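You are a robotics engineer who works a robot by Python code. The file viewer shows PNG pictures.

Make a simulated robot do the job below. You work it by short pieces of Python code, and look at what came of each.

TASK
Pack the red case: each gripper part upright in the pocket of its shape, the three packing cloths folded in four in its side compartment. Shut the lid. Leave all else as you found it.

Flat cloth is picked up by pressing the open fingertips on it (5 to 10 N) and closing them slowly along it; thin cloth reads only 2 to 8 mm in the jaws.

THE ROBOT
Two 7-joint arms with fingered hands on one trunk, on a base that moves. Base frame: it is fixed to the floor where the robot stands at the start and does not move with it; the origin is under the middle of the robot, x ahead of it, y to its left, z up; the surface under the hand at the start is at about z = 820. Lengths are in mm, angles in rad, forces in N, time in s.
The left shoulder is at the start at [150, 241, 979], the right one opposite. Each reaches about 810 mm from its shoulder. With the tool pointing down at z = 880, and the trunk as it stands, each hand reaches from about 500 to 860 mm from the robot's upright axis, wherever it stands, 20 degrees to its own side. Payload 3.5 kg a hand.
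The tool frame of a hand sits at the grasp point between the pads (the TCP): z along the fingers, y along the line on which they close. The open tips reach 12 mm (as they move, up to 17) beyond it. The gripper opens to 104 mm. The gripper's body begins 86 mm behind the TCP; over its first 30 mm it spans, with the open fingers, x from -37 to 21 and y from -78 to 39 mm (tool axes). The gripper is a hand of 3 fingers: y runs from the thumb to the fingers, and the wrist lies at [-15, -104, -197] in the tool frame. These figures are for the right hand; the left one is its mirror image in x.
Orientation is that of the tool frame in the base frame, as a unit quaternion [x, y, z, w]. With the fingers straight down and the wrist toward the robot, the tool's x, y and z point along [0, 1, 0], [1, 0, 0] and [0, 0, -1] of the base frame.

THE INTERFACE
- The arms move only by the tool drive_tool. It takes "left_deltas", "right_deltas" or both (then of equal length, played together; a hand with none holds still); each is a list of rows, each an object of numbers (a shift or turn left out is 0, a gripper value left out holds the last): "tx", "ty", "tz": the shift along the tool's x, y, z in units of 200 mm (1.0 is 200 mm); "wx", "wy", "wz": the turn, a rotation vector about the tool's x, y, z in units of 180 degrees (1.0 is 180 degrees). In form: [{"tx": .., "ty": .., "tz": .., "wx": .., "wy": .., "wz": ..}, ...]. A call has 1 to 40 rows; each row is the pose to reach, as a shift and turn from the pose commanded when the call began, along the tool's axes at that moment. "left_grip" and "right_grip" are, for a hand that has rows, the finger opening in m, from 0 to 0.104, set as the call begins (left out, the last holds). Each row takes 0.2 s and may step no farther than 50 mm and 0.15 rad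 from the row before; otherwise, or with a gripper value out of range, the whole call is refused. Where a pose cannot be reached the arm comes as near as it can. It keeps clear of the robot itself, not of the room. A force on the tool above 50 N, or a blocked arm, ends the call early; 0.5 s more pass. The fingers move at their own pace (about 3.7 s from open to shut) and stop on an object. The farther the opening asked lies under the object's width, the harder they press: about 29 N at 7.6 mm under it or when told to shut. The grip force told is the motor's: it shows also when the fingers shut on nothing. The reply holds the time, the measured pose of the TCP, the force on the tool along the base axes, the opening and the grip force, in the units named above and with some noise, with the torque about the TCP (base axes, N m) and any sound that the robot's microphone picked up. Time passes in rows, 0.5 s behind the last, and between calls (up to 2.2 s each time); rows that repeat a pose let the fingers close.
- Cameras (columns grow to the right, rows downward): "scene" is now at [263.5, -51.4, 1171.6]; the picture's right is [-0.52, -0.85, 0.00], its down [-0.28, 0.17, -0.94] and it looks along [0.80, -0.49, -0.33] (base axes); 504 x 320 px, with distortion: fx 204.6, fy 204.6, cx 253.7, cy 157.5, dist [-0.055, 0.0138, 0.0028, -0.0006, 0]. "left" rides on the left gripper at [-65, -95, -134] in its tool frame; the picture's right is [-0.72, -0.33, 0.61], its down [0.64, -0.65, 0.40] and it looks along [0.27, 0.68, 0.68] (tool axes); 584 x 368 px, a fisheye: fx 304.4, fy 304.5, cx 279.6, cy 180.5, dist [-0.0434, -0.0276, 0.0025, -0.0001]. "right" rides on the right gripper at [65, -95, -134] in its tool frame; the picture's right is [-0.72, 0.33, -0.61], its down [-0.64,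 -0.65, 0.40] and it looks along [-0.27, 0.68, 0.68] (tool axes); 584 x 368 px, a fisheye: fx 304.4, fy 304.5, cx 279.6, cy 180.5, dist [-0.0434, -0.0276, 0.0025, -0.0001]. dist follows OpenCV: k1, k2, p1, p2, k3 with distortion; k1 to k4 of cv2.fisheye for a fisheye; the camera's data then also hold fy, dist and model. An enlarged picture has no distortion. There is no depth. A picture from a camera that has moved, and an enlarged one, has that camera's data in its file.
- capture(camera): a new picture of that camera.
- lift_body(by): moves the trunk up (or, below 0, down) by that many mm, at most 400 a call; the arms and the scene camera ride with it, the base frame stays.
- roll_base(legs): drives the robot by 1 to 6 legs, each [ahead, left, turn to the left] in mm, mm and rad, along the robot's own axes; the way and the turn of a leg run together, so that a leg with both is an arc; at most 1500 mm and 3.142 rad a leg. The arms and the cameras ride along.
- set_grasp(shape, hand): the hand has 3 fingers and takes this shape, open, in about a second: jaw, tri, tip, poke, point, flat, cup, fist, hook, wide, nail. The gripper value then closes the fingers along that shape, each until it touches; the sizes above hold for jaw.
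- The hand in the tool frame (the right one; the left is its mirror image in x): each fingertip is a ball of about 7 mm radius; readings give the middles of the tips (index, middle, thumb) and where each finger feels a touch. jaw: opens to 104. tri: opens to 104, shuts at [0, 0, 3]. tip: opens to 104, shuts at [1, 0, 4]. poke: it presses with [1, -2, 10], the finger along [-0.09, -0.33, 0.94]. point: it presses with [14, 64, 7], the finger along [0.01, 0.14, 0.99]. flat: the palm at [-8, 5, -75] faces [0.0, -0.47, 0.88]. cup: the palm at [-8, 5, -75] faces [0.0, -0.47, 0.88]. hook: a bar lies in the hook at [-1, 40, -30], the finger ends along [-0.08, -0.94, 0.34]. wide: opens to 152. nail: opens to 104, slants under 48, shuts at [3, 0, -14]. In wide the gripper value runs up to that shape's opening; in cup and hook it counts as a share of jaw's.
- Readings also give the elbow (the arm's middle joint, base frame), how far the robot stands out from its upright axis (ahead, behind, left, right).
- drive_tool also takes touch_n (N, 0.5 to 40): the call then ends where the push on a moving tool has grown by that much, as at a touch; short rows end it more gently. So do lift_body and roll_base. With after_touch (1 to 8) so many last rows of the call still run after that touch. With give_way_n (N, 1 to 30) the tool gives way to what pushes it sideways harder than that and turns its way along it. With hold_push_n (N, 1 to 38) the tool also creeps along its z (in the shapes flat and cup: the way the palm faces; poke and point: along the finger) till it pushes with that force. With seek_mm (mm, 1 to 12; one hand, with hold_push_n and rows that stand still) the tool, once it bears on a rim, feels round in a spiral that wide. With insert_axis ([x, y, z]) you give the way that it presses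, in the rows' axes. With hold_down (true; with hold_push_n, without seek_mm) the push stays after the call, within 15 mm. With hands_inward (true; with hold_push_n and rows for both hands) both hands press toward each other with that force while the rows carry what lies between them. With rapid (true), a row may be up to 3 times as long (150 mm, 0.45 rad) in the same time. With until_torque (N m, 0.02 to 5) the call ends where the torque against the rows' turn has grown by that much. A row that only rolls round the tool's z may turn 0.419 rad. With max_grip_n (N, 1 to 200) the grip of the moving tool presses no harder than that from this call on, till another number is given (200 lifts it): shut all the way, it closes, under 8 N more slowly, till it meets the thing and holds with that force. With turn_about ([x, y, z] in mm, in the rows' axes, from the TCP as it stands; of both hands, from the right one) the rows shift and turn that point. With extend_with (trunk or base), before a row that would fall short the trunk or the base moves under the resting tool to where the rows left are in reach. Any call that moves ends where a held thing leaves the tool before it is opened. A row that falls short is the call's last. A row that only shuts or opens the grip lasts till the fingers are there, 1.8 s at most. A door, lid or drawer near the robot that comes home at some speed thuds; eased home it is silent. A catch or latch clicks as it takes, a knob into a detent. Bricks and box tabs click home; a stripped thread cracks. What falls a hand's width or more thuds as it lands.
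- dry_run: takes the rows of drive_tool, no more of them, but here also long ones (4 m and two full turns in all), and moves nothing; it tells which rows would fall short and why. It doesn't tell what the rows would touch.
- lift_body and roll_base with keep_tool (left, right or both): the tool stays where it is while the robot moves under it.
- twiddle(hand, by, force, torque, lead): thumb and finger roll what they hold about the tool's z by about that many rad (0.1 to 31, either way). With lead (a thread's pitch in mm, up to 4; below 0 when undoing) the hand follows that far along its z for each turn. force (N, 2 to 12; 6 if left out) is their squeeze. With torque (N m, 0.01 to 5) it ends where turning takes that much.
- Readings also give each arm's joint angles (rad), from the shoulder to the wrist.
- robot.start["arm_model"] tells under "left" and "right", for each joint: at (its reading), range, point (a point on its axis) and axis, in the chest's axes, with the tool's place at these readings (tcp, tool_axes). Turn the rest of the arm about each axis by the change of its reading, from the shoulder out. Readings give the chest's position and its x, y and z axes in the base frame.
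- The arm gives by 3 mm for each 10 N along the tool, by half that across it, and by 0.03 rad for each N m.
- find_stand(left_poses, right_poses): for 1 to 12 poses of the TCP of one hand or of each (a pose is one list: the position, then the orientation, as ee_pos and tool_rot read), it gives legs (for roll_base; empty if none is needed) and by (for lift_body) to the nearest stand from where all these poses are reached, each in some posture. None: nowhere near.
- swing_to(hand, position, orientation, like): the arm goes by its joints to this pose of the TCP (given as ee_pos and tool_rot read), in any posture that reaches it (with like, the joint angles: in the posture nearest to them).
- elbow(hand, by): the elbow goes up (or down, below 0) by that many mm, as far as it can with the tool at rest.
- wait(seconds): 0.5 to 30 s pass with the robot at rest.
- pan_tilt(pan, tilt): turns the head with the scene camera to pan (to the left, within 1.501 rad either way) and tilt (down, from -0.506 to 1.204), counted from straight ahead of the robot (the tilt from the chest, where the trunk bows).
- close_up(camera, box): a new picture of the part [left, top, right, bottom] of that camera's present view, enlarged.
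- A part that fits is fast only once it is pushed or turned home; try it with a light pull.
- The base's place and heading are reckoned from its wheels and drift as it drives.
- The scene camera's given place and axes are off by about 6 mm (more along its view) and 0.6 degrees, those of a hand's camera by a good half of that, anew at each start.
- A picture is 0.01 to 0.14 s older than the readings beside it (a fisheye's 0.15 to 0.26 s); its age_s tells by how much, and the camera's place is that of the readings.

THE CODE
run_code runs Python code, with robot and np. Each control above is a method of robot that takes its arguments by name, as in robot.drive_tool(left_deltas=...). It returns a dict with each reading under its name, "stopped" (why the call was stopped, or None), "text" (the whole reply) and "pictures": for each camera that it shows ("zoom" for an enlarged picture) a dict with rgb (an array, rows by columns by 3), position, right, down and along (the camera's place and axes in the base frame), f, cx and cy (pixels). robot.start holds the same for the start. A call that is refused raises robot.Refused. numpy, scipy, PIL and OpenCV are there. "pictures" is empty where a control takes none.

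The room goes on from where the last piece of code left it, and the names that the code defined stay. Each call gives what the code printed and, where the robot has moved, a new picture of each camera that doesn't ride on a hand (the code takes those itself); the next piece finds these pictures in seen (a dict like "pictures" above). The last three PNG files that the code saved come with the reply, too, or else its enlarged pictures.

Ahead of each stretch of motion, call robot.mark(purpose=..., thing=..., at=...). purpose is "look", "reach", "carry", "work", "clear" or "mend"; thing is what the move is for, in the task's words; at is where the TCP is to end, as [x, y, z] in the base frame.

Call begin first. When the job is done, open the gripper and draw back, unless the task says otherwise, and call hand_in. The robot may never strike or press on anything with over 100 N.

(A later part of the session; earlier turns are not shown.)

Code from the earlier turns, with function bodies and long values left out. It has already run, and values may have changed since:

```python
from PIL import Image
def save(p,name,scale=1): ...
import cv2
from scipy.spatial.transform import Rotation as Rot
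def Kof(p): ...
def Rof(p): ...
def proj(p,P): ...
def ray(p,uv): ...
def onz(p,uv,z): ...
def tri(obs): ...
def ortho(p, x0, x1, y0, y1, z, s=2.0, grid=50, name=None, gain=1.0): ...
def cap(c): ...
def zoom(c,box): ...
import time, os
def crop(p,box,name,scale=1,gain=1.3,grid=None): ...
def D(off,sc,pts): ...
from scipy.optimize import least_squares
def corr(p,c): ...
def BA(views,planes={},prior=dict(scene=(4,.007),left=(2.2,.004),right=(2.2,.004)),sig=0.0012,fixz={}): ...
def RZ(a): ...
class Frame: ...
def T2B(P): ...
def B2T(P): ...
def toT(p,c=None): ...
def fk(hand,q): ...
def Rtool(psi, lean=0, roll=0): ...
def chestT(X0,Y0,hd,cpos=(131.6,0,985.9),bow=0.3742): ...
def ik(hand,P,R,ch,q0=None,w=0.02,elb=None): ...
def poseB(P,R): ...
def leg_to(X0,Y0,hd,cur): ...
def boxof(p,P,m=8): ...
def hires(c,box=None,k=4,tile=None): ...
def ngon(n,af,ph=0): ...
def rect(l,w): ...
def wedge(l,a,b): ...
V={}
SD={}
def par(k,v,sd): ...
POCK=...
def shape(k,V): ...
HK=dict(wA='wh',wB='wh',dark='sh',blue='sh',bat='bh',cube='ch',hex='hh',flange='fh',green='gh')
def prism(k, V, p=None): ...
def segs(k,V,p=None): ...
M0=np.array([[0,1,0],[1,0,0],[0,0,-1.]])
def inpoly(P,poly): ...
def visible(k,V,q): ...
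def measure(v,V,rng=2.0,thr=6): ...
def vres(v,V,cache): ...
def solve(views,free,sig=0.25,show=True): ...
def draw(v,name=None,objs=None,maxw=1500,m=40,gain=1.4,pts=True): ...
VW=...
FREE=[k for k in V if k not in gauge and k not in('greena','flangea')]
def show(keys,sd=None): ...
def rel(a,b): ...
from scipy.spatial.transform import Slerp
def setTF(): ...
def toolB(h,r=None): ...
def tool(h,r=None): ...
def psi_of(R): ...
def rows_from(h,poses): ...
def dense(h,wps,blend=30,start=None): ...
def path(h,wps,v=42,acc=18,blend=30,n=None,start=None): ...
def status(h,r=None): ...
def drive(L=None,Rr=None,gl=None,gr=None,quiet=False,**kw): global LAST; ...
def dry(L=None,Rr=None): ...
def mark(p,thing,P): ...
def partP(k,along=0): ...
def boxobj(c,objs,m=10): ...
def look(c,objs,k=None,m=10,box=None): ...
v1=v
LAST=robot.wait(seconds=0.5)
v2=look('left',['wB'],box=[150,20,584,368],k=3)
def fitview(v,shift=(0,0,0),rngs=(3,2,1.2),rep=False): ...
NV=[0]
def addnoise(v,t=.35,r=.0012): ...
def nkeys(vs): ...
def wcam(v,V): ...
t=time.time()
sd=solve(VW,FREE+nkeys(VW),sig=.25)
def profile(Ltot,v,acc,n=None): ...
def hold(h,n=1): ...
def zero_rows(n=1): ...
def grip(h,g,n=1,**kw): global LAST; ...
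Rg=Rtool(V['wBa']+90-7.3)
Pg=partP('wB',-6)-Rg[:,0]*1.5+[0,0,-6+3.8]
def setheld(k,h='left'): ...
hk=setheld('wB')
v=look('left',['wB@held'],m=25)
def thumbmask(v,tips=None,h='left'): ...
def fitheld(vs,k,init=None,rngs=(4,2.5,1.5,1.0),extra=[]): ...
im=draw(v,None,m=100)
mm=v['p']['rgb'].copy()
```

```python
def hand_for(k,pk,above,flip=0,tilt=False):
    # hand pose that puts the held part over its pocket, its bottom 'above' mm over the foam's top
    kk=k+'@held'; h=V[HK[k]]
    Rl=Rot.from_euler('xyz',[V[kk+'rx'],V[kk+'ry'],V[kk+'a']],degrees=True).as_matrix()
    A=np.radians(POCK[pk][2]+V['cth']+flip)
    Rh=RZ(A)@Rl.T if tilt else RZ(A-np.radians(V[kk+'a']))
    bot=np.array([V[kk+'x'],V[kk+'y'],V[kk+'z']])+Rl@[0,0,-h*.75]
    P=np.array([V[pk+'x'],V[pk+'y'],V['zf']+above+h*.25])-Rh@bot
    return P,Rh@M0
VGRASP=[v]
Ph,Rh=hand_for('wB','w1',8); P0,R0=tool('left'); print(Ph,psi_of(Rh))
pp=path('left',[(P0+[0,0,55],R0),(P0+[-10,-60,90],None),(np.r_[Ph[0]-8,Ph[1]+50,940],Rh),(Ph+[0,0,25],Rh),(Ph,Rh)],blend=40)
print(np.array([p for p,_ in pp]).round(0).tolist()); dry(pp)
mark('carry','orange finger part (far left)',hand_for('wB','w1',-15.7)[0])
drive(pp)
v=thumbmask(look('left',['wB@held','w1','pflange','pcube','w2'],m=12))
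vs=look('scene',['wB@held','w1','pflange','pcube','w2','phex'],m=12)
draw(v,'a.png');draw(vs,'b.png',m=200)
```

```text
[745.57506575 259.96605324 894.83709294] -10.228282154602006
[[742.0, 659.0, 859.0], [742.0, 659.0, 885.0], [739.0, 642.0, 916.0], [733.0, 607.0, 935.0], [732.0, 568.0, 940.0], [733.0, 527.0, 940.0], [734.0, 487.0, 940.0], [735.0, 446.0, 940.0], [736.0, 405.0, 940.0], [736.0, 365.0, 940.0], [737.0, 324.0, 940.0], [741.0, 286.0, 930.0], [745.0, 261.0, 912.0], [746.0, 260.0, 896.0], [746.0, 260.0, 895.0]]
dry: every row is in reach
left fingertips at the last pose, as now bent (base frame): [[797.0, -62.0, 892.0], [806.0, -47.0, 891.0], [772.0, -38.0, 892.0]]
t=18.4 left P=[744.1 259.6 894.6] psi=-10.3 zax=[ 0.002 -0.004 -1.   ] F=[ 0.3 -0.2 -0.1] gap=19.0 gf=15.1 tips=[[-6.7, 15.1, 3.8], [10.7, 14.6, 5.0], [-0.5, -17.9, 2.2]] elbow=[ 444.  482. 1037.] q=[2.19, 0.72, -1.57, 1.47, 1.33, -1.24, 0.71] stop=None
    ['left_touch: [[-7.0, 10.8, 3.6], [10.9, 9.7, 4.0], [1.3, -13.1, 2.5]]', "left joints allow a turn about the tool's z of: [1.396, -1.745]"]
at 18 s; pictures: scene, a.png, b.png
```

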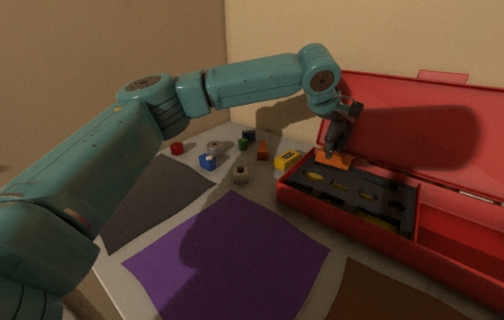

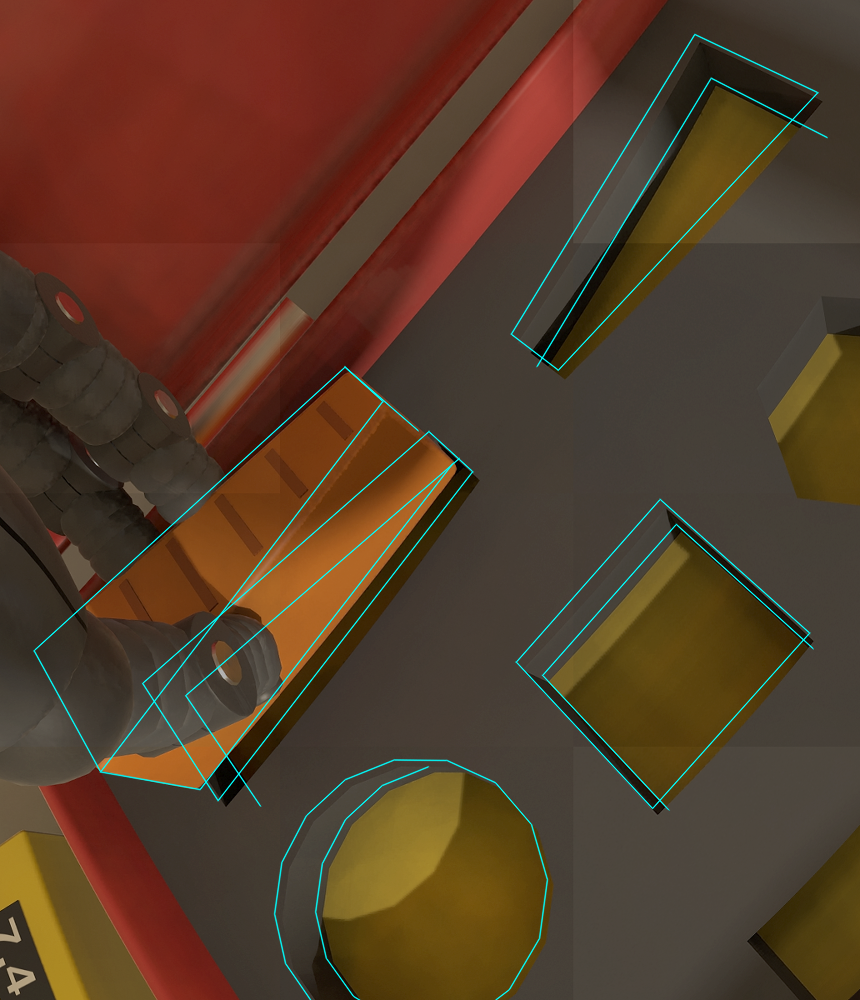

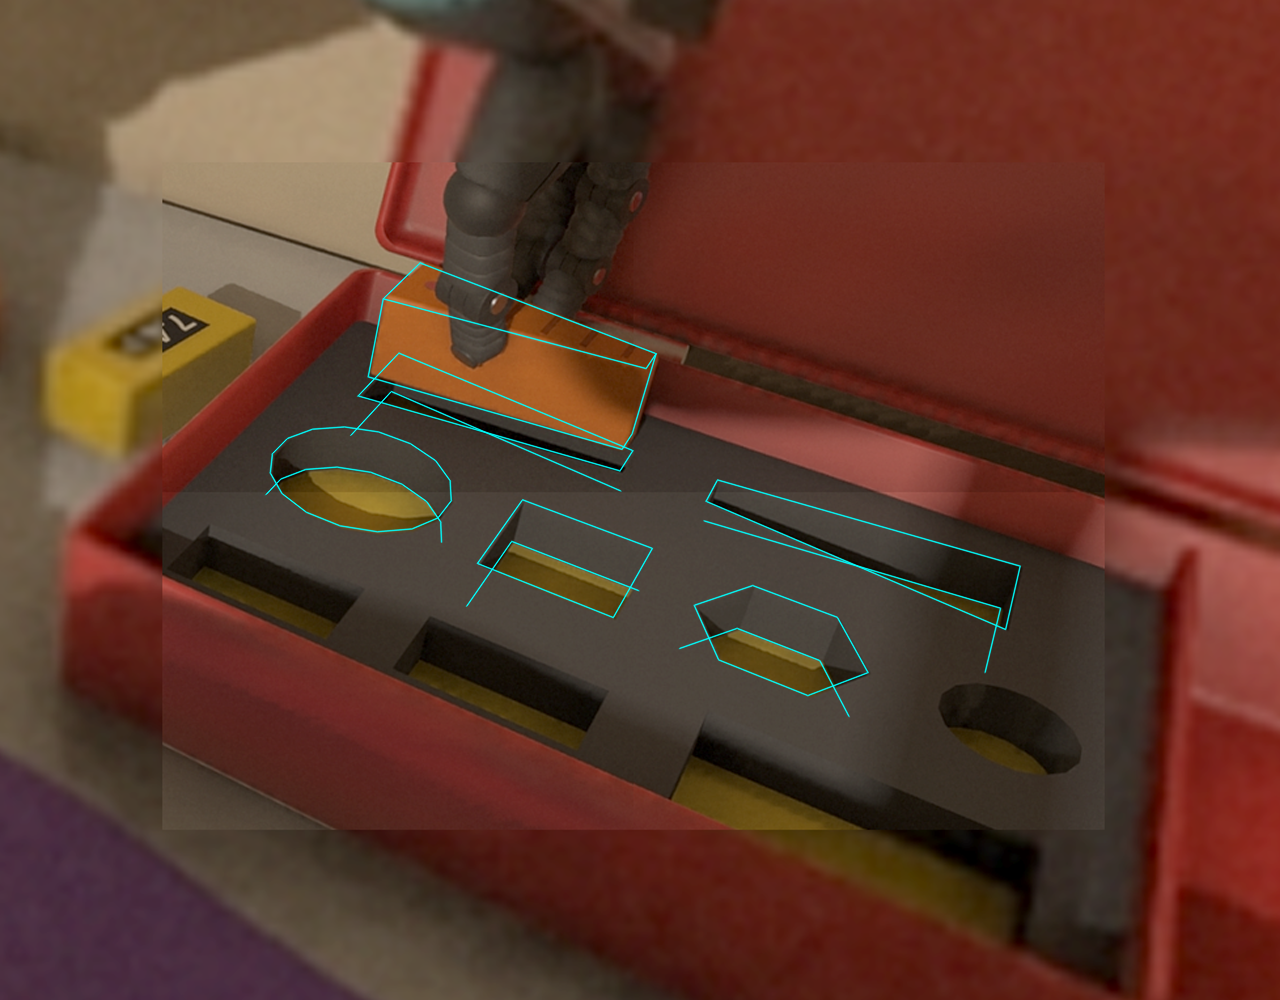

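```python
TOUCH=[]  # (held name, touch points in tool frame)
def touchres(W):
    out=[]
    for k,T in TOUCH:
        kk=k+'@held'; Rl=Rot.from_euler('xyz',[W[kk+'rx'],W[kk+'ry'],W[kk+'a']],degrees=True).as_matrix()
        p=(np.array(T)@M0-[W[kk+'x'],W[kk+'y'],W[kk+'z']])@Rl
        s=shape(k,W); e=np.roll(s,-1,0)-s; n=np.c_[e[:,1],-e[:,0]]/np.linalg.norm(e,axis=1)[:,None]
        d=((p[:,None,:2]-s[None])*n[None]).sum(2).max(1)
        out.append((d[:-1].mean()-d[-1])/2/0.4)
    return np.array(out)
def solve(views,free,sig=0.25,show=True,touch=False):
    sc=np.array([SD[k][1] for k in free]); x0=np.array([V[k] for k in free]); mu=np.array([SD[k][0] for k in free])
    views=[v for v in views if len(v['obs'])]
    f=lambda r:np.sign(r)*np.sqrt(np.log1p(r*r/2)*2)*.4
    def res(x):
        W=dict(V); W.update(zip(free,x0+x*sc)); c={}
        return np.r_[f(np.concatenate([vres(v,W,c) for v in views])/sig),(x0+x*sc-mu)/sc,touchres(W) if touch else []]
    s=least_squares(res,np.zeros(len(free)),max_nfev=8); V.update(zip(free,x0+s.x*sc))
    sd=np.sqrt(np.diag(np.linalg.inv(s.jac.T@s.jac)))*sc
    if show: print([ (len(v['obs']),round(float(np.median(abs(vres(v,V,{})))),2)) for v in views])
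    return dict(zip(free,sd))
vL,vS=v,vs
for x in(vL,vS): addnoise(x)
print(fitview(vL,(1.5,0,0)))
measure(vS,V,1.5,thr=4)
TOUCH.append(('wB',LAST['left_touch']))
VW+= [vL,vS]
t=time.time()
for sg in(1,.3): sd=solve(VW,FREE+nkeys(VW)+hk,sig=sg,touch=True)
for x in VW: measure(x,V,1.0,thr=5)
sd=solve(VW,FREE+nkeys(VW)+hk,sig=.25,touch=True); print(time.time()-t,touchres(V))
show(FREE+hk,sd); show(nkeys([vL,vS])); setTF()
Pt,Rt=hand_for('wB','w1',8); print('go',Pt.round(1),psi_of(Rt).round(1)); status('left')
draw(vL,'a.png');draw(vS,'b.png',objs=['wB@held','w1'],m=100)
```

```text
(179, 0.07)
[(623, 0.1), (524, 0.09), (581, 0.19), (562, 0.18), (718, 0.14), (441, 0.09), (293, 0.13), (231, 0.24), (179, 0.14), (240, 0.13)]
[(623, 0.08), (524, 0.08), (581, 0.12), (562, 0.17), (718, 0.11), (441, 0.07), (293, 0.12), (231, 0.15), (179, 0.06), (240, 0.06)]
[(630, 0.07), (536, 0.08), (604, 0.12), (570, 0.17), (732, 0.11), (444, 0.07), (308, 0.11), (234, 0.13), (197, 0.06), (238, 0.06)]
23.72384285926819 [0.50767261]
left0 0.71±0.83; left1 -0.09±0.98; left2 -0.62±0.97; left3 0.01±0.07; left4 0.10±0.07; left5 -0.55±0.07; right0 0.64±1.20; right1 0.82±0.89; right2 4.42±0.99; right3 0.19±0.08; right4 -0.36±0.08; right5 -0.01±0.08; scene0 0.09±0.71; scene1 1.64±1.06; scene2 11.85±0.94; scene3 -0.42±0.05; scene4 0.04±0.07; scene5 0.36±0.06; st1th -22.83±0.05; st1x 0.38±0.44; st1y 1.80±0.61; zf 858.80±1.31; dep 15.71±0.06; zt 823.33±1.30; cth 0.27±0.11; psl 48.17±0.15; psw 26.28±0.13; pbl 76.13±0.17; pbw 38.35±0.13; pfl 53.55±0.10; psq 38.21±0.10; phx 38.53±0.12; psm 32.01±0.15; pwl 82.15±0.17; pwa 34.57±0.16; pwb 13.92±0.16; sl 45.04±0.16; sw 22.68±0.15; sh 33.34±0.14; bl 72.33±0.33; bw 35.26±0.17; bh 29.09±0.21; fd 51.25±0.17; fh 28.82±0.17; cw 35.82±0.13; ch 26.94±0.24; hw 35.84±0.25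; hh 28.36±0.21; gd 29.32±0.18; gh 31.24±0.17; wl 79.27±0.19; wa 30.90±0.14; wb 10.88±0.19; wh 29.24±0.11; s1x 620.29±0.58; s1y 279.78±0.82; s2x 620.67±0.57; s2y 212.85±0.81; pbatx 623.23±0.57; pbaty 128.05±0.81; pflangex 682.30±0.59; pflangey 278.11±0.86; pcubex 682.67±0.58; pcubey 215.25±0.85; phexx 682.98±0.59; phexy 157.31±0.85; pgreenx 683.30±0.61; pgreeny 102.41±0.86; w1x 742.34±0.60; w1y 256.51±0.91; w2x 742.91±0.62; w2y 148.69±0.90; wBx 744.57±0.87; wBy 655.81±1.03; wBa -77.24±0.21; wAx 732.38±0.71; wAy 464.07±0.94; wAa 34.31±0.13; darkx 781.21±0.81; darky 559.80±1.01; darka -51.32±0.47; greenx 721.30±0.76; greeny 534.68±0.95; flangex 648.92±0.78; flangey 586.45±0.92; hexx 574.29±0.88; hexy 678.74±0.99; hexa 16.21±1.13; bluex 577.61±0.74; bluey 540.74±0.87; bluea 87.16±0.31; cubex 590.67±0.67; cubey 430.93±0.83; cubea 44.53±0.31; batx 727.34±0.69; baty 374.53±0.91; bata -7.91±0.22; wB@heldx -0.43±0.40; wB@heldy -4.17±0.90; wB@heldz 1.04±1.32; wB@helda -80.69±0.61; wB@heldrx -0.73±0.62; wB@heldry 1.18±0.53
v8_0 -0.47; v8_1 -0.47; v8_2 -0.05; v8_3 -0.06; v8_4 0.04; v8_5 0.01; v9_0 -0.07; v9_1 -0.04; v9_2 0.07; v9_3 -0.04; v9_4 0.02; v9_5 -0.04
go [743.7 260.1 895. ] -9.0
t=18.4 left P=[744.  259.8 894.6] psi=-10.3 zax=[ 0.002 -0.004 -1.   ] F=[ 0.3 -0.2 -0.1] gap=19.0 gf=15.1 tips=[[-6.7, 15.1, 3.8], [10.7, 14.6, 5.0], [-0.5, -17.9, 2.2]] elbow=[ 444.  482. 1037.] q=[2.19, 0.72, -1.57, 1.47, 1.33, -1.24, 0.71] stop=None
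    ['left_touch: [[-7.0, 10.8, 3.6], [10.9, 9.7, 4.0], [1.3, -13.1, 2.5]]', "left joints allow a turn about the tool's z of: [1.396, -1.745]"]
at 18 s; pictures: a.png, b.png
```

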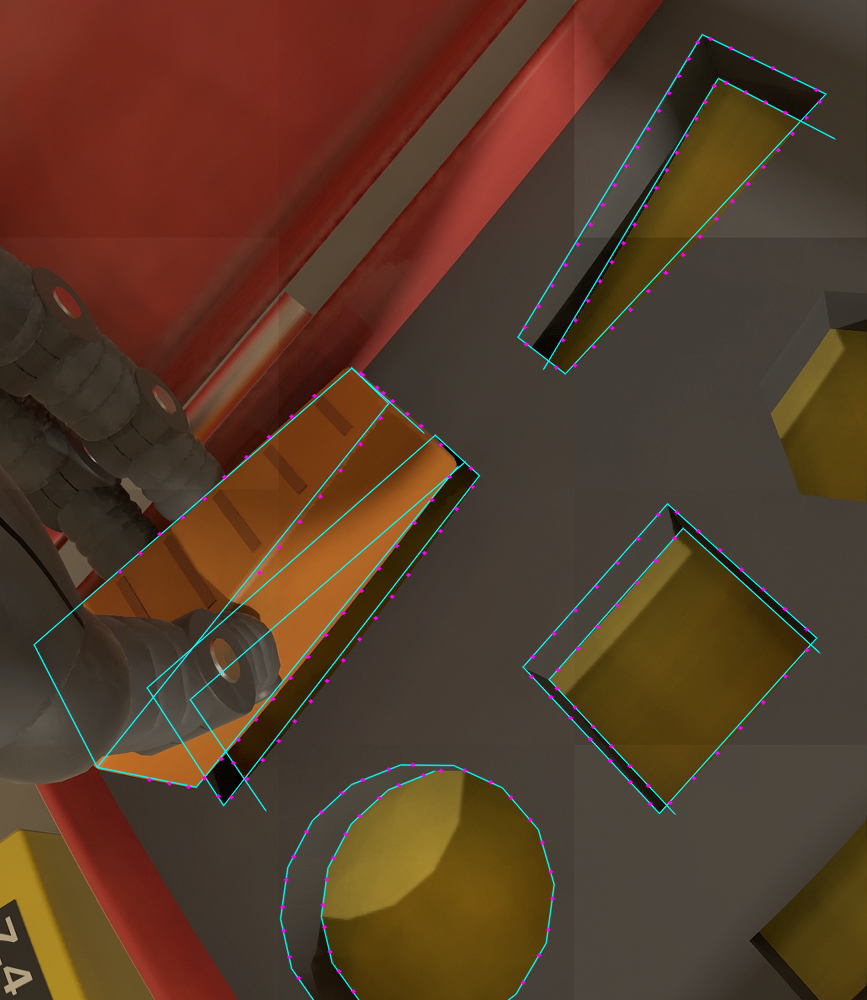

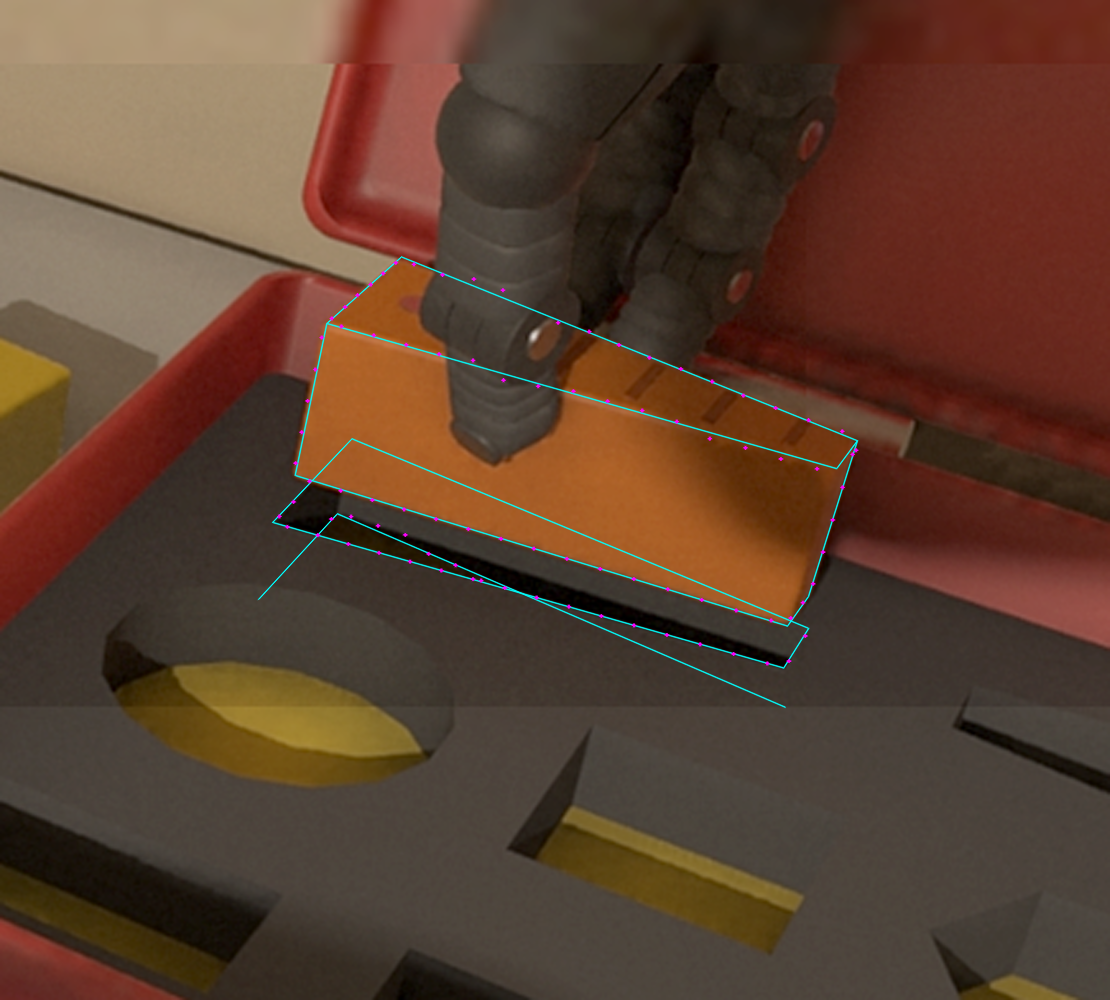

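```python
def insert(k,pk,flip=0,tilt=False,over=1.5,tn=4):
    P1,R1=hand_for(k,pk,2,flip,tilt); P2,_=hand_for(k,pk,-V['dep']-over,flip,tilt); P0,R0=tool('left')
    n1=max(1,int(np.ceil(np.linalg.norm(P1-P0)/5))); sl=Slerp([0,1],Rot.from_matrix([R0,R1]))
    pp=[(P0+(P1-P0)*s,sl(s).as_matrix()) for s in np.arange(1,n1+1)/n1]
    pp+=[(P1+(P2-P1)*s,R1) for s in(.24,.48,.7,.87,1)]
    drive(pp,touch_n=tn); print('seat z expected',round(P2[2]+over,1),'now',tool('left')[0][2].round(1))
insert('wB','w1')
```

```text
t=20.3 left P=[744.7 260.2 878. ] psi=-9.2 zax=[ 0.005  0.006 -1.   ] F=[ 0.2 -0.4  0.7] gap=19.0 gf=14.7 tips=[[-6.7, 15.1, 3.8], [10.7, 14.6, 5.0], [-0.5, -17.9, 2.2]] elbow=[ 445.  484. 1034.] q=[2.18, 0.72, -1.61, 1.5, 1.3, -1.22, 0.76] stop=stopped in row 7 (left hand): the force on the tool changed by as much as was asked; the commanded pose now lies on the row's line, as far along as the tool got
    ['left_touch: [[-6.3, 11.2, 3.5], [10.4, 10.1, 2.7], [1.6, -12.8, 2.8]]', "left joints allow a turn about the tool's z of: [1.396, -1.745]", "stopped in row 7 (left hand): the force on the tool changed by as much as was asked; the commanded pose now lies on the row's line, as far along as the tool got"]
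seat z expected 871.3 now 878.0
at 20 s; pictures: scene
```

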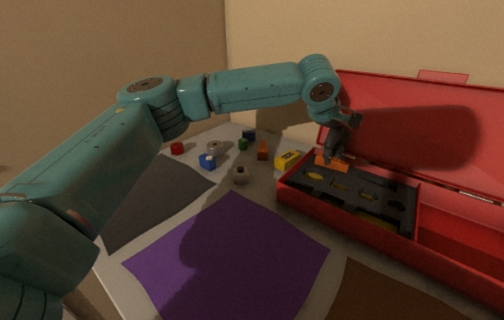

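```python
print(LAST['text'])
v=thumbmask(look('left',['wB@held','w1','pflange','pcube'],m=12))
vs=look('scene',['wB@held','w1','pflange','pcube'],m=22)
draw(v,'a.png',objs=['wB@held','w1'],m=150);draw(vs,'b.png',objs=['wB@held','w1'],m=130)
```

```text
time: 20.3
left_ee_pos: [787.7, -47.4, 878.0]
left_tool_rot: [0.875, 0.485, 0.004, 0.0]
left_wrist_force: [0.0, -0.4, 0.7]
left_ft_torque: [0.05, -0.02, 0.02]
left_finger_gap: 19.0
left_finger_force: 14.7
left_shape: jaw
left_fingertips: [[-6.7, 15.1, 3.8], [10.7, 14.6, 5.0], [-0.5, -17.9, 2.2]]
left_touch: [[-6.3, 11.2, 3.5], [10.4, 10.1, 2.7], [1.6, -12.8, 2.8]]
left_joint angles: [2.18, 0.723, -1.607, 1.496, 1.297, -1.218, 0.761]
left_elbow: [598.0, 275.0, 1034.1]
right_ee_pos: [335.0, -407.5, 1168.2]
right_tool_rot: [0.858, 0.514, 0.0, 0.0]
right_wrist_force: [0.0, -0.1, -0.3]
right_ft_torque: [-0.01, -0.03, 0.01]
right_finger_gap: 103.7
right_finger_force: 0.0
right_shape: jaw
right_fingertips: [[6.3, 57.8, 2.2], [-11.3, 59.4, 4.3], [0.2, -59.1, 2.2]]
right_joint angles: [2.808, 0.904, -1.3, 1.548, -1.433, 2.012, -2.447]
right_elbow: [87.0, -449.0, 1141.0]
left joints allow a turn about the tool's z of: [1.396, -1.745]
trunk travel left (down, up): [-80.0, 675.0]
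robot x, y, heading: [58.2, 88.5, -0.49]
stands out: [760.0, 240.0, 480.0, 530.0]
chest position: [173.4, 27.0, 985.3]
chest axes: [[0.8207, -0.4386, -0.3662], [0.4713, 0.882, 0.0], [0.323, -0.1726, 0.9305]]
head pan, tilt: [0.749, 0.552]
stopped in row 7 (left hand): the force on the tool changed by as much as was asked; the commanded pose now lies on the row's line, as far along as the tool got
at 20 s; pictures: a.png, b.png
```

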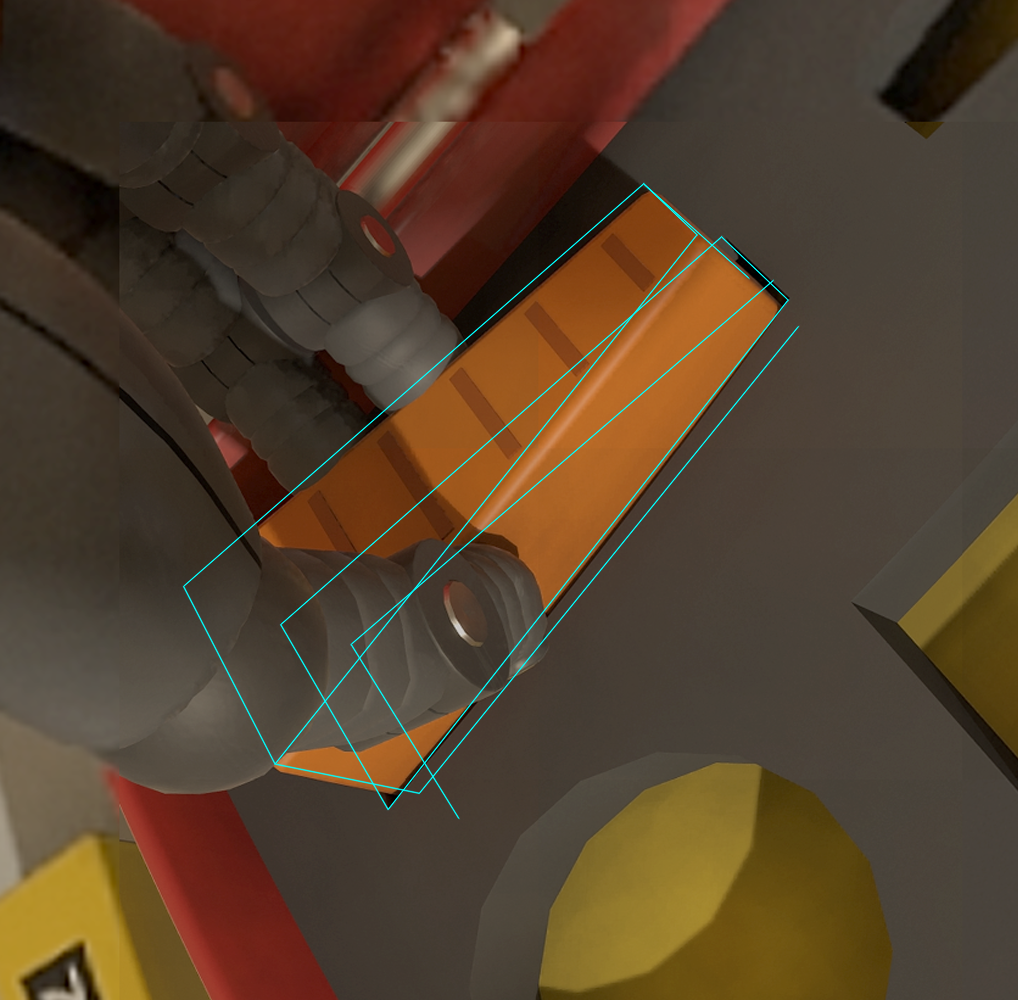

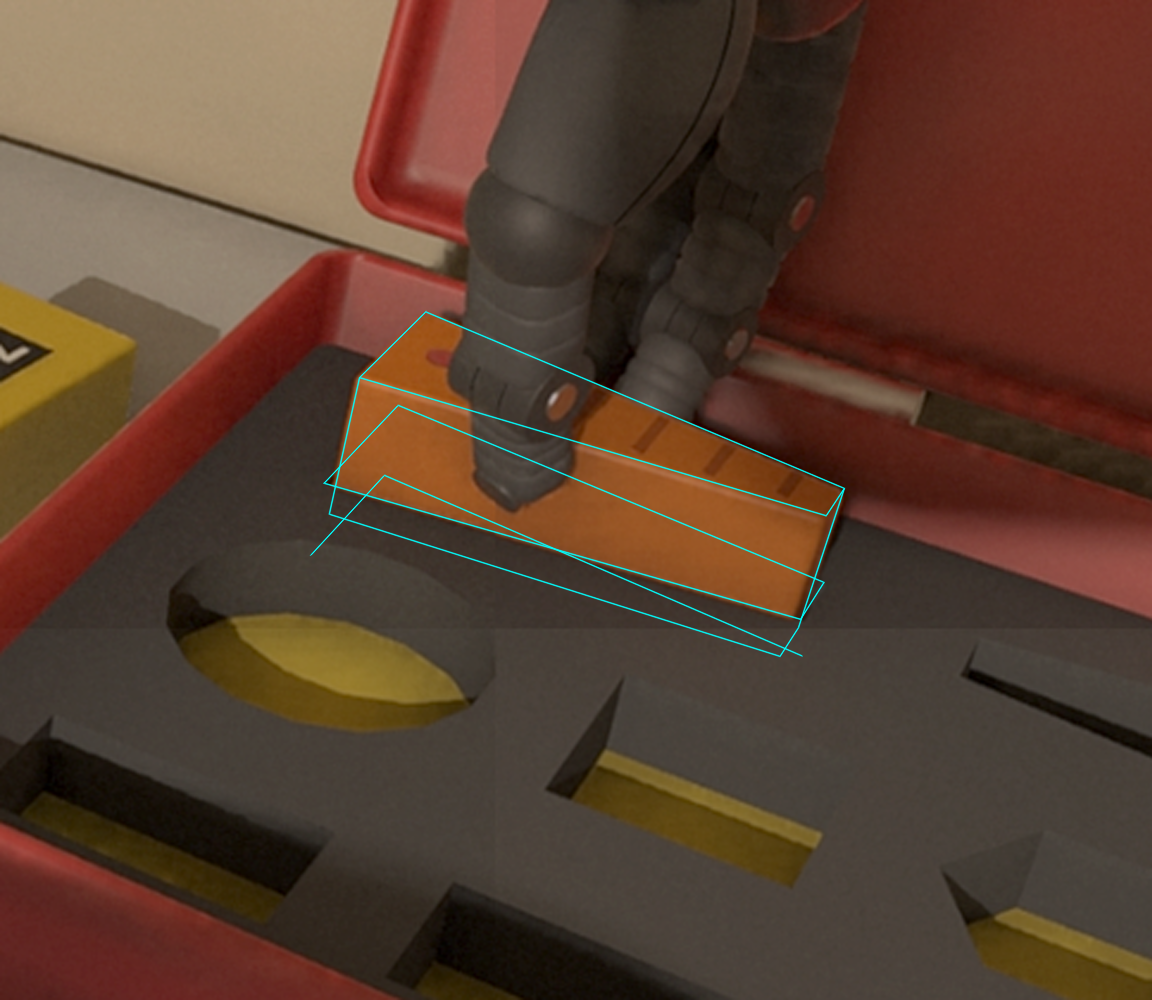

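```python
p=cap('right'); q=wcam(dict(cam='right',st=1,p=p),V); u=proj(q,np.array([760,260,895.])); print(u)
z=zoom('right',[u[0]-28,max(0,u[1]-22),u[0]+28,u[1]+22]); crop(z,[0,0,600,600],'a.png',2,gain=1.8)
# rim and lid: corner points seen in the first views
def W(cam,st,p): return wcam(dict(cam=cam,st=st,p=p),V)
wL0,wR0,wS1=wcam(VW[0],V),wcam(VW[1],V),wcam(VW[2],V)
a=D([1000,200],.85,dict(rimBL=(698,267),rimFL=(808,660),lidBL=(684,232),h1=(805,196),h2=(908,146),foamBL=(720,290),div=(1187,47),divF=(1412,395)))
b=D([100,0],.9,dict(rimBL=(541,207),rimFL=(171,289),lidBL=(568,190),h1=(597,281),h2=(644,363),foamBL=(529,237),div=(776,643),divF=(363,813),rimBR=(1013,1003),rimFR=(632,1275),lidBR=(1048,985),tab1=(1097,113),tab2=(1221,272),tab3=(1063,140),tab4=(1185,301)))
c=D([1150,250],1.2,dict(rimBL=(292,73),rimFL=(83,261),lidBL=(305,50),h1=(414,88),h2=(526,113),foamBL=(292,114),div=(858,219),divF=(793,480),rimBR=(1363,333),rimFR=(1465,692),lidBR=(1378,300)))
for k in b:
    ob=[(p,o[k]) for p,o in((wL0,a),(wR0,b),(wS1,c)) if k in o]
    if len(ob)>1: X,e=tri(ob); print(k,X.round(1),e)
```

```text
[50.66817609  9.44832447]
rimBL [774.5 320.2 876.3] [1.0, 0.7, 0.7]
rimFL [582.1 318.  878.8] [0.4, 1.0, 1.0]
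lidBL [787.2 320.  884.3] [0.9, 1.1, 1.1]
h1 [780.8 264.  879.8] [0.5, 0.4, 0.2]
h2 [782.2 213.  879.4] [0.6, 0.4, 0.4]
foamBL [774.4 318.4 857.6] [0.7, 0.5, 0.5]
div [776.   71.1 871.8] [0.3, 0.8, 0.8]
divF [586.2  71.1 874.4] [1.6, 1.8, 1.6]
rimBR [ 775.5 -101.7  879. ] [0.2, 0.2]
rimFR [ 585.6 -104.1  878.1] [0.2, 0.2]
lidBR [ 789.3 -103.5  886. ] [0.4, 0.4]
at 20 s; pictures: a.png
```

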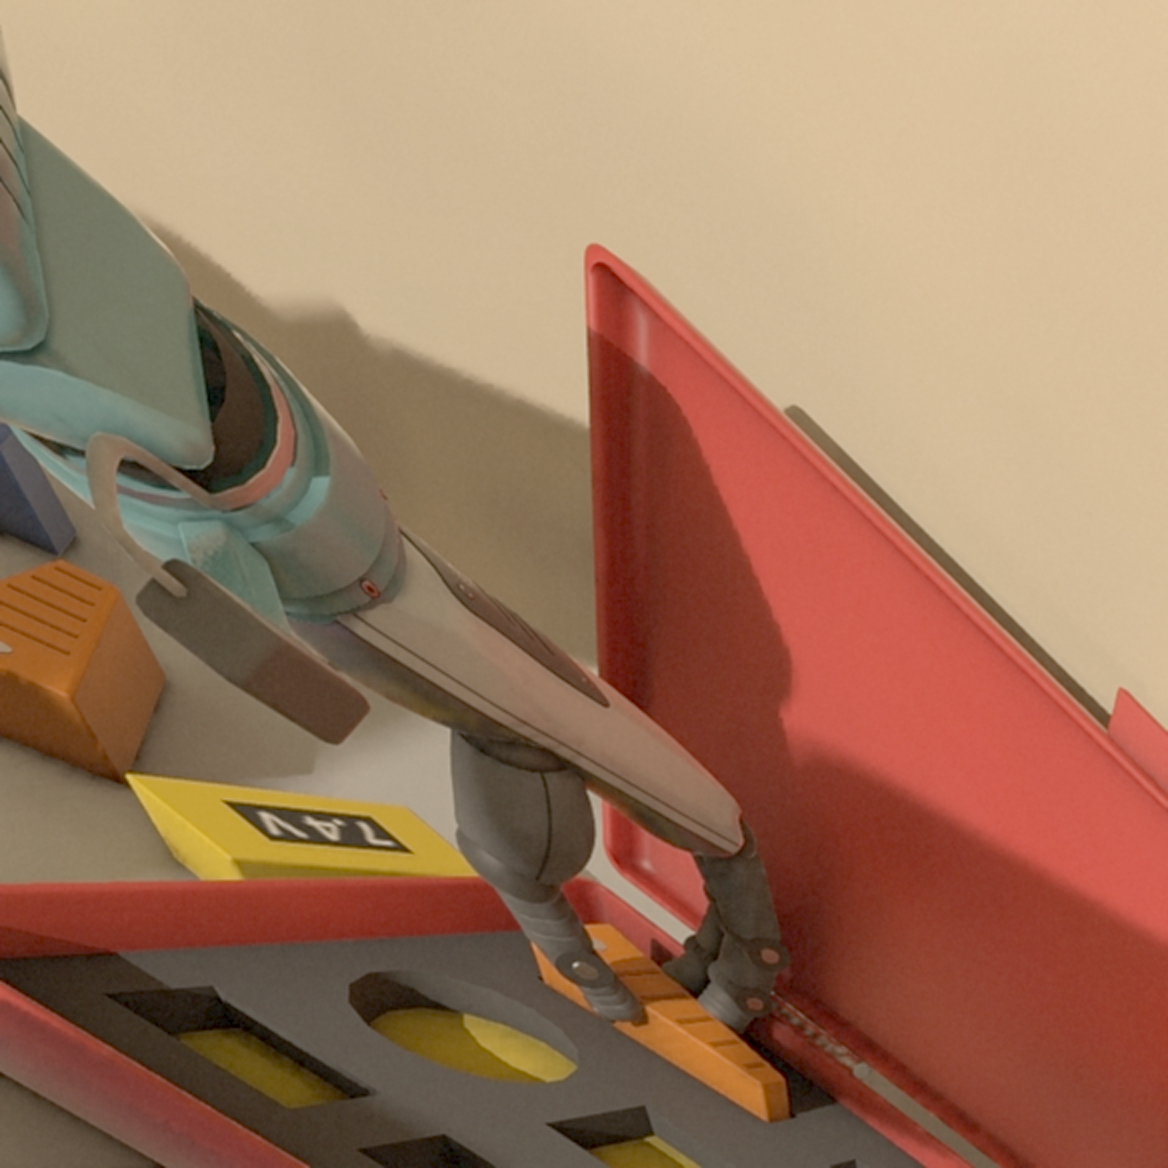

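```python
# hand geometry at this grip, for the later pockets
Pz=wcam(dict(cam='right',st=1,p=z),V); qs=wcam(vs,V); ql=wcam(v,V)
crop(vs['p'],vs['p']['box'],'a.png',1.5,gain=1.6,grid=50); print(vs['p']['box']); crop(v['p'],[700,500,1400,1200],'b.png',1.4,gain=1.6,grid=50)
HG=dict(z=Pz,s=qs,l=ql,tool=tool('left'))
P0,R0=tool('left')
mark('clear','orange finger part (far left)',P0+[-8,0,45])
drive([(P0+[0,0,.5],R0),(P0+[-.5,0,1.5],R0),(P0+[-1,0,6],R0),(P0+[-3,0,20],R0),(P0+[-8,0,38],R0)],gl=27)
```

```text
[1674  774 2238 1314]
t=22.6 left P=[736.6 260.  915.2] psi=-9.3 zax=[ 0.002  0.006 -1.   ] F=[ 0.3 -0.2 -0.5] gap=25.8 gf=0.1 tips=[[-6.3, 20.6, 3.7], [11.2, 20.9, 4.4], [-0.4, -21.7, 3.7]] elbow=[ 442.  483. 1048.] q=[2.23, 0.72, -1.57, 1.49, 1.34, -1.3, 0.74] stop=None
    ["left joints allow a turn about the tool's z of: [1.396, -1.745]"]
at 23 s; pictures: scene, a.png, b.png
```

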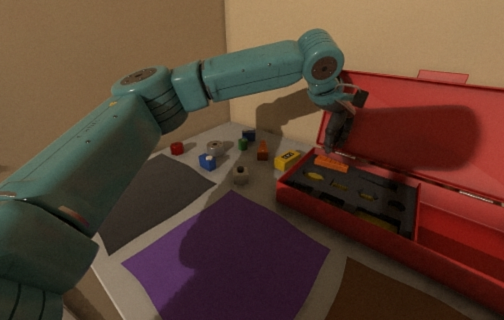

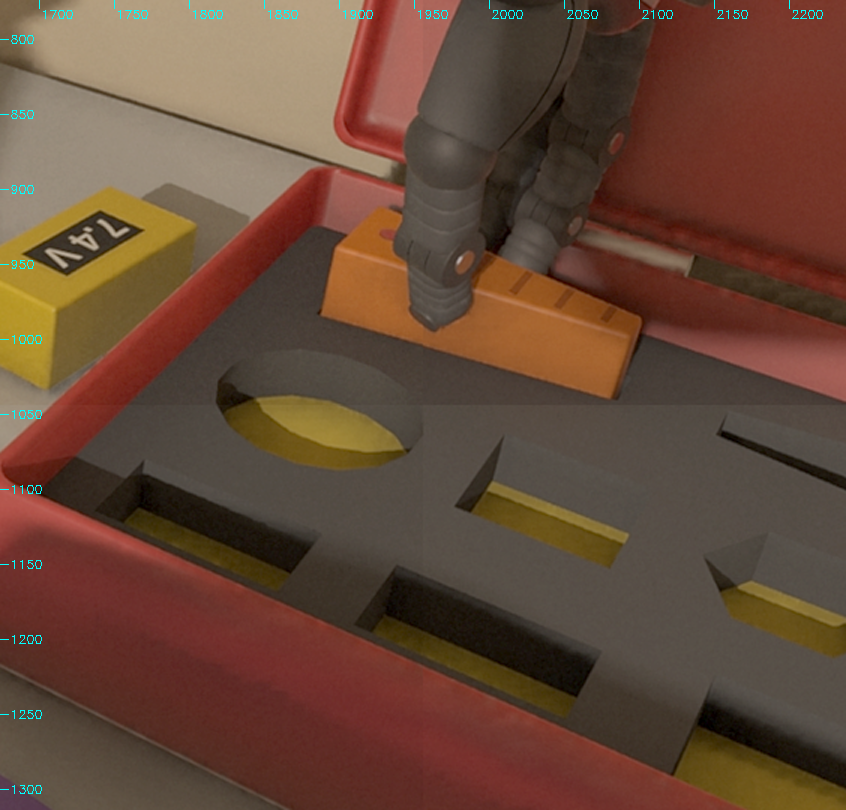

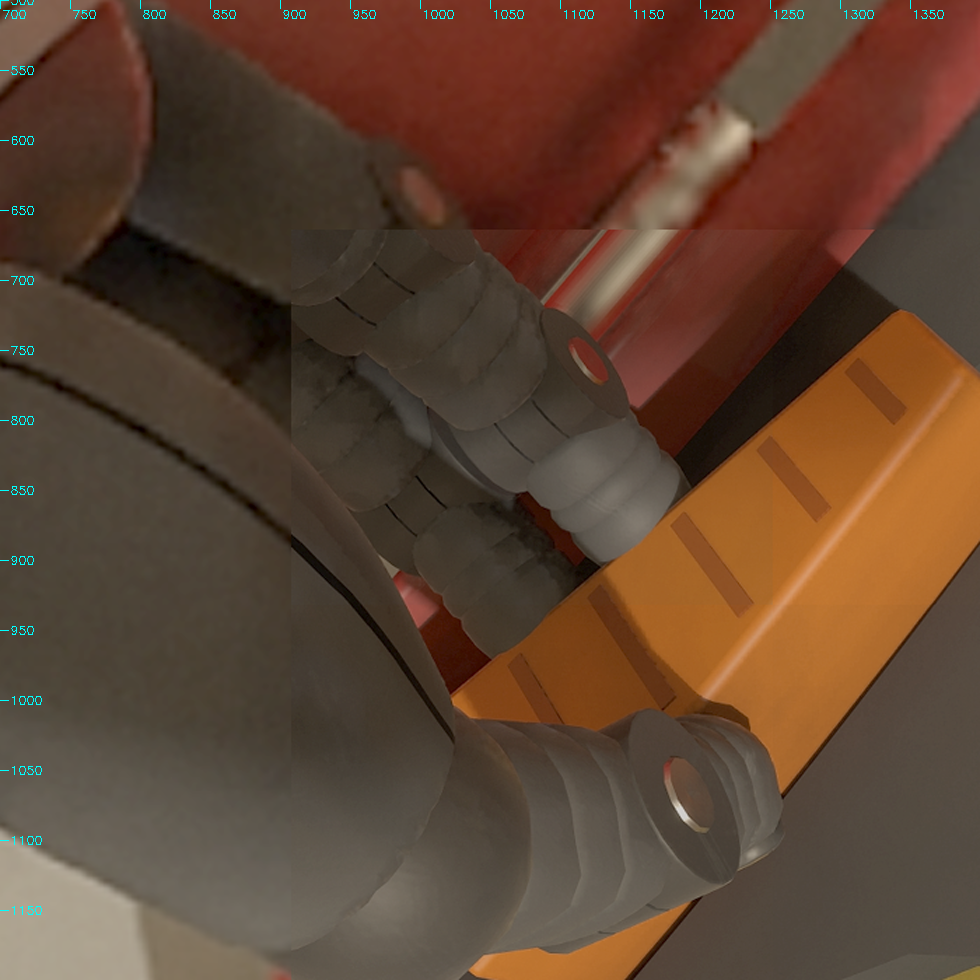

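```python
a=D([1674,774],1.5,dict(dip=(575,226),pip=(616,143),ip=(464,261)))
b=D([700,500],1.4,dict(dip=(588,361),pip=(421,196),ip=(688,793)))
c=D([0,0],2,dict(dip=(755,1003),pip=(770,956),ip=(583,968)))
for k in a:
    X,e=tri([(HG['s'],a[k]),(HG['l'],b[k]),(HG['z'],c[k])]); print(k,(HG['tool'][1].T@(X-HG['tool'][0])).round(1),e)
def setin(k,pk,flip=0):
    par(k+'@inx',V[pk+'x'],3);par(k+'@iny',V[pk+'y'],3);par(k+'@ina',POCK[pk][2]+V['cth']+flip,4)
setin('wB','w1')
vs=look('scene',['wB@in','pflange','pcube'],m=10); draw(vs,'a.png',m=60)
```

```text
dip [-14.8  21.2 -13.1] [0.7, 0.1, 0.6]
pip [-17.   29.1 -37.3] [0.6, 0.4, 0.3]
ip [ -8.5 -31.7 -20.9] [0.8, 0.6, 0.8]
at 23 s; pictures: a.png
```

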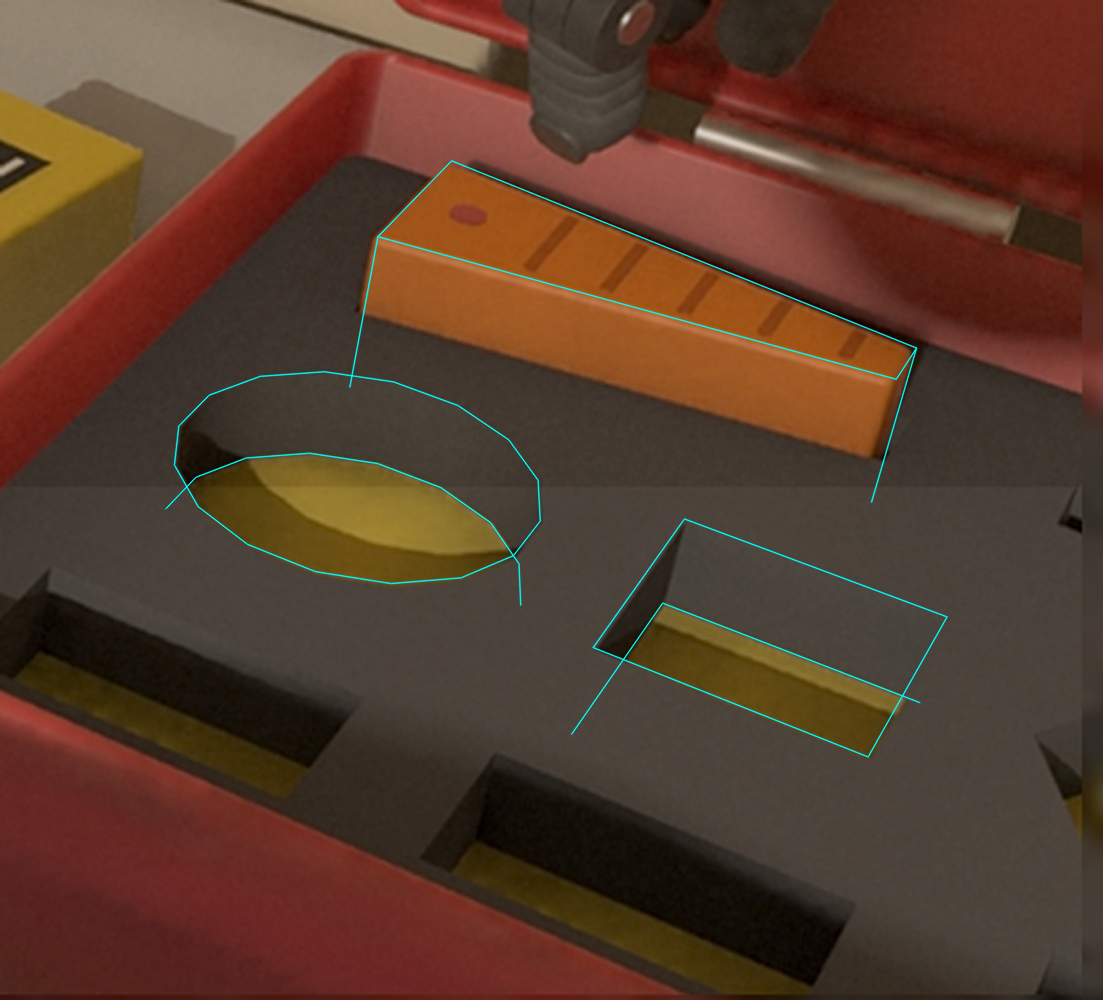

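```python
def pick(k,thing,psi,gap,along=0,xoff=1.5,depth=6,tipz=3.8,force=15,via=None,hi=40):
    Rg=Rtool(psi); Pg=partP(k,along)-Rg[:,0]*xoff+[0,0,-depth+tipz]; P0,R0=tool('left')
    wps=(via or [])+[(Pg+[0,0,hi+22],Rg),(Pg+[0,0,22],Rg),(Pg,Rg)]
    pp=path('left',wps,blend=30,v=40,acc=14)
    t=robot.dry_run(left_deltas=rows_from('left',pp))['text']
    if 'every row is in reach' not in t: print(t); return None
    mark('reach',thing,Pg); r=drive(pp,gl=gap)
    if r['stopped']: return None
    grip('left',0,max_grip_n=force)
    hk=setheld(k); SD[k+'@heldz']=(V[k+'@heldz']-.7,.8)
    tips=np.array(LAST['left_fingertips']); 
    V[k+'@heldx']+= (tips[:2,1].mean()+tips[2,1])/2-(partP(k,along)-tool('left')[0])@tool('left')[1][:,1]
    if k in('flange','green'): SD[k+'@helda']=(V[k+'@helda'],.2)
    v=thumbmask(look('left',[k+'@held'],m=14)); fitheld([v],k,rngs=(2.5,1.5,1)); draw(v,'a.png',m=60,maxw=800)
    return v
P0,R0=tool('left')
vp=pick('wA','orange finger part (near the case)',V['wAa']-90+7.3,44,along=-6,depth=5.5,via=[(P0+[-8,30,15],R0)])
```

```text
t=25.1 left P=[725.3 460.  850.6] psi=-48.1 zax=[-0.004 -0.    -1.   ] F=[ 0.3 -0.1  0.1] gap=41.8 gf=0.0 tips=[[-6.0, 28.4, 4.2], [10.9, 29.1, 4.2], [0.4, -30.0, 2.4]] elbow=[393. 553. 994.] q=[2.01, 1.02, -1.41, 1.06, 1.92, -1.28, -0.73] stop=None
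    ["left joints allow a turn about the tool's z of: [0.349, -2.793]"]
t=26.7 left P=[725.1 460.  851. ] psi=-47.9 zax=[-0.003 -0.002 -1.   ] F=[ 0.2 -0.4  0.2] gap=19.0 gf=15.1 tips=[[-5.3, 16.1, 4.0], [10.8, 16.7, 3.9], [-0.2, -18.2, 3.1]] elbow=[393. 553. 994.] q=[2.01, 1.02, -1.41, 1.06, 1.92, -1.29, -0.73] stop=None
    ['left_mean force: [0.04, -0.32, 0.26]', 'left_touch: [[-6.0, 12.1, 3.6], [11.3, 11.7, 3.7], [-1.5, -13.1, 3.3]]', 'right_mean force: [-0.73, -0.92, 0.38]', "left joints allow a turn about the tool's z of: [0.349, -2.793]"]
[(36, 0.13)]
wA@heldx -0.92±0.61; wA@heldy 10.10±0.26; wA@heldz 1.09±0.68; wA@helda 82.08±0.71; wA@heldrx -0.25±0.80; wA@heldry 0.96±0.63
at 27 s; pictures: scene, a.png
```

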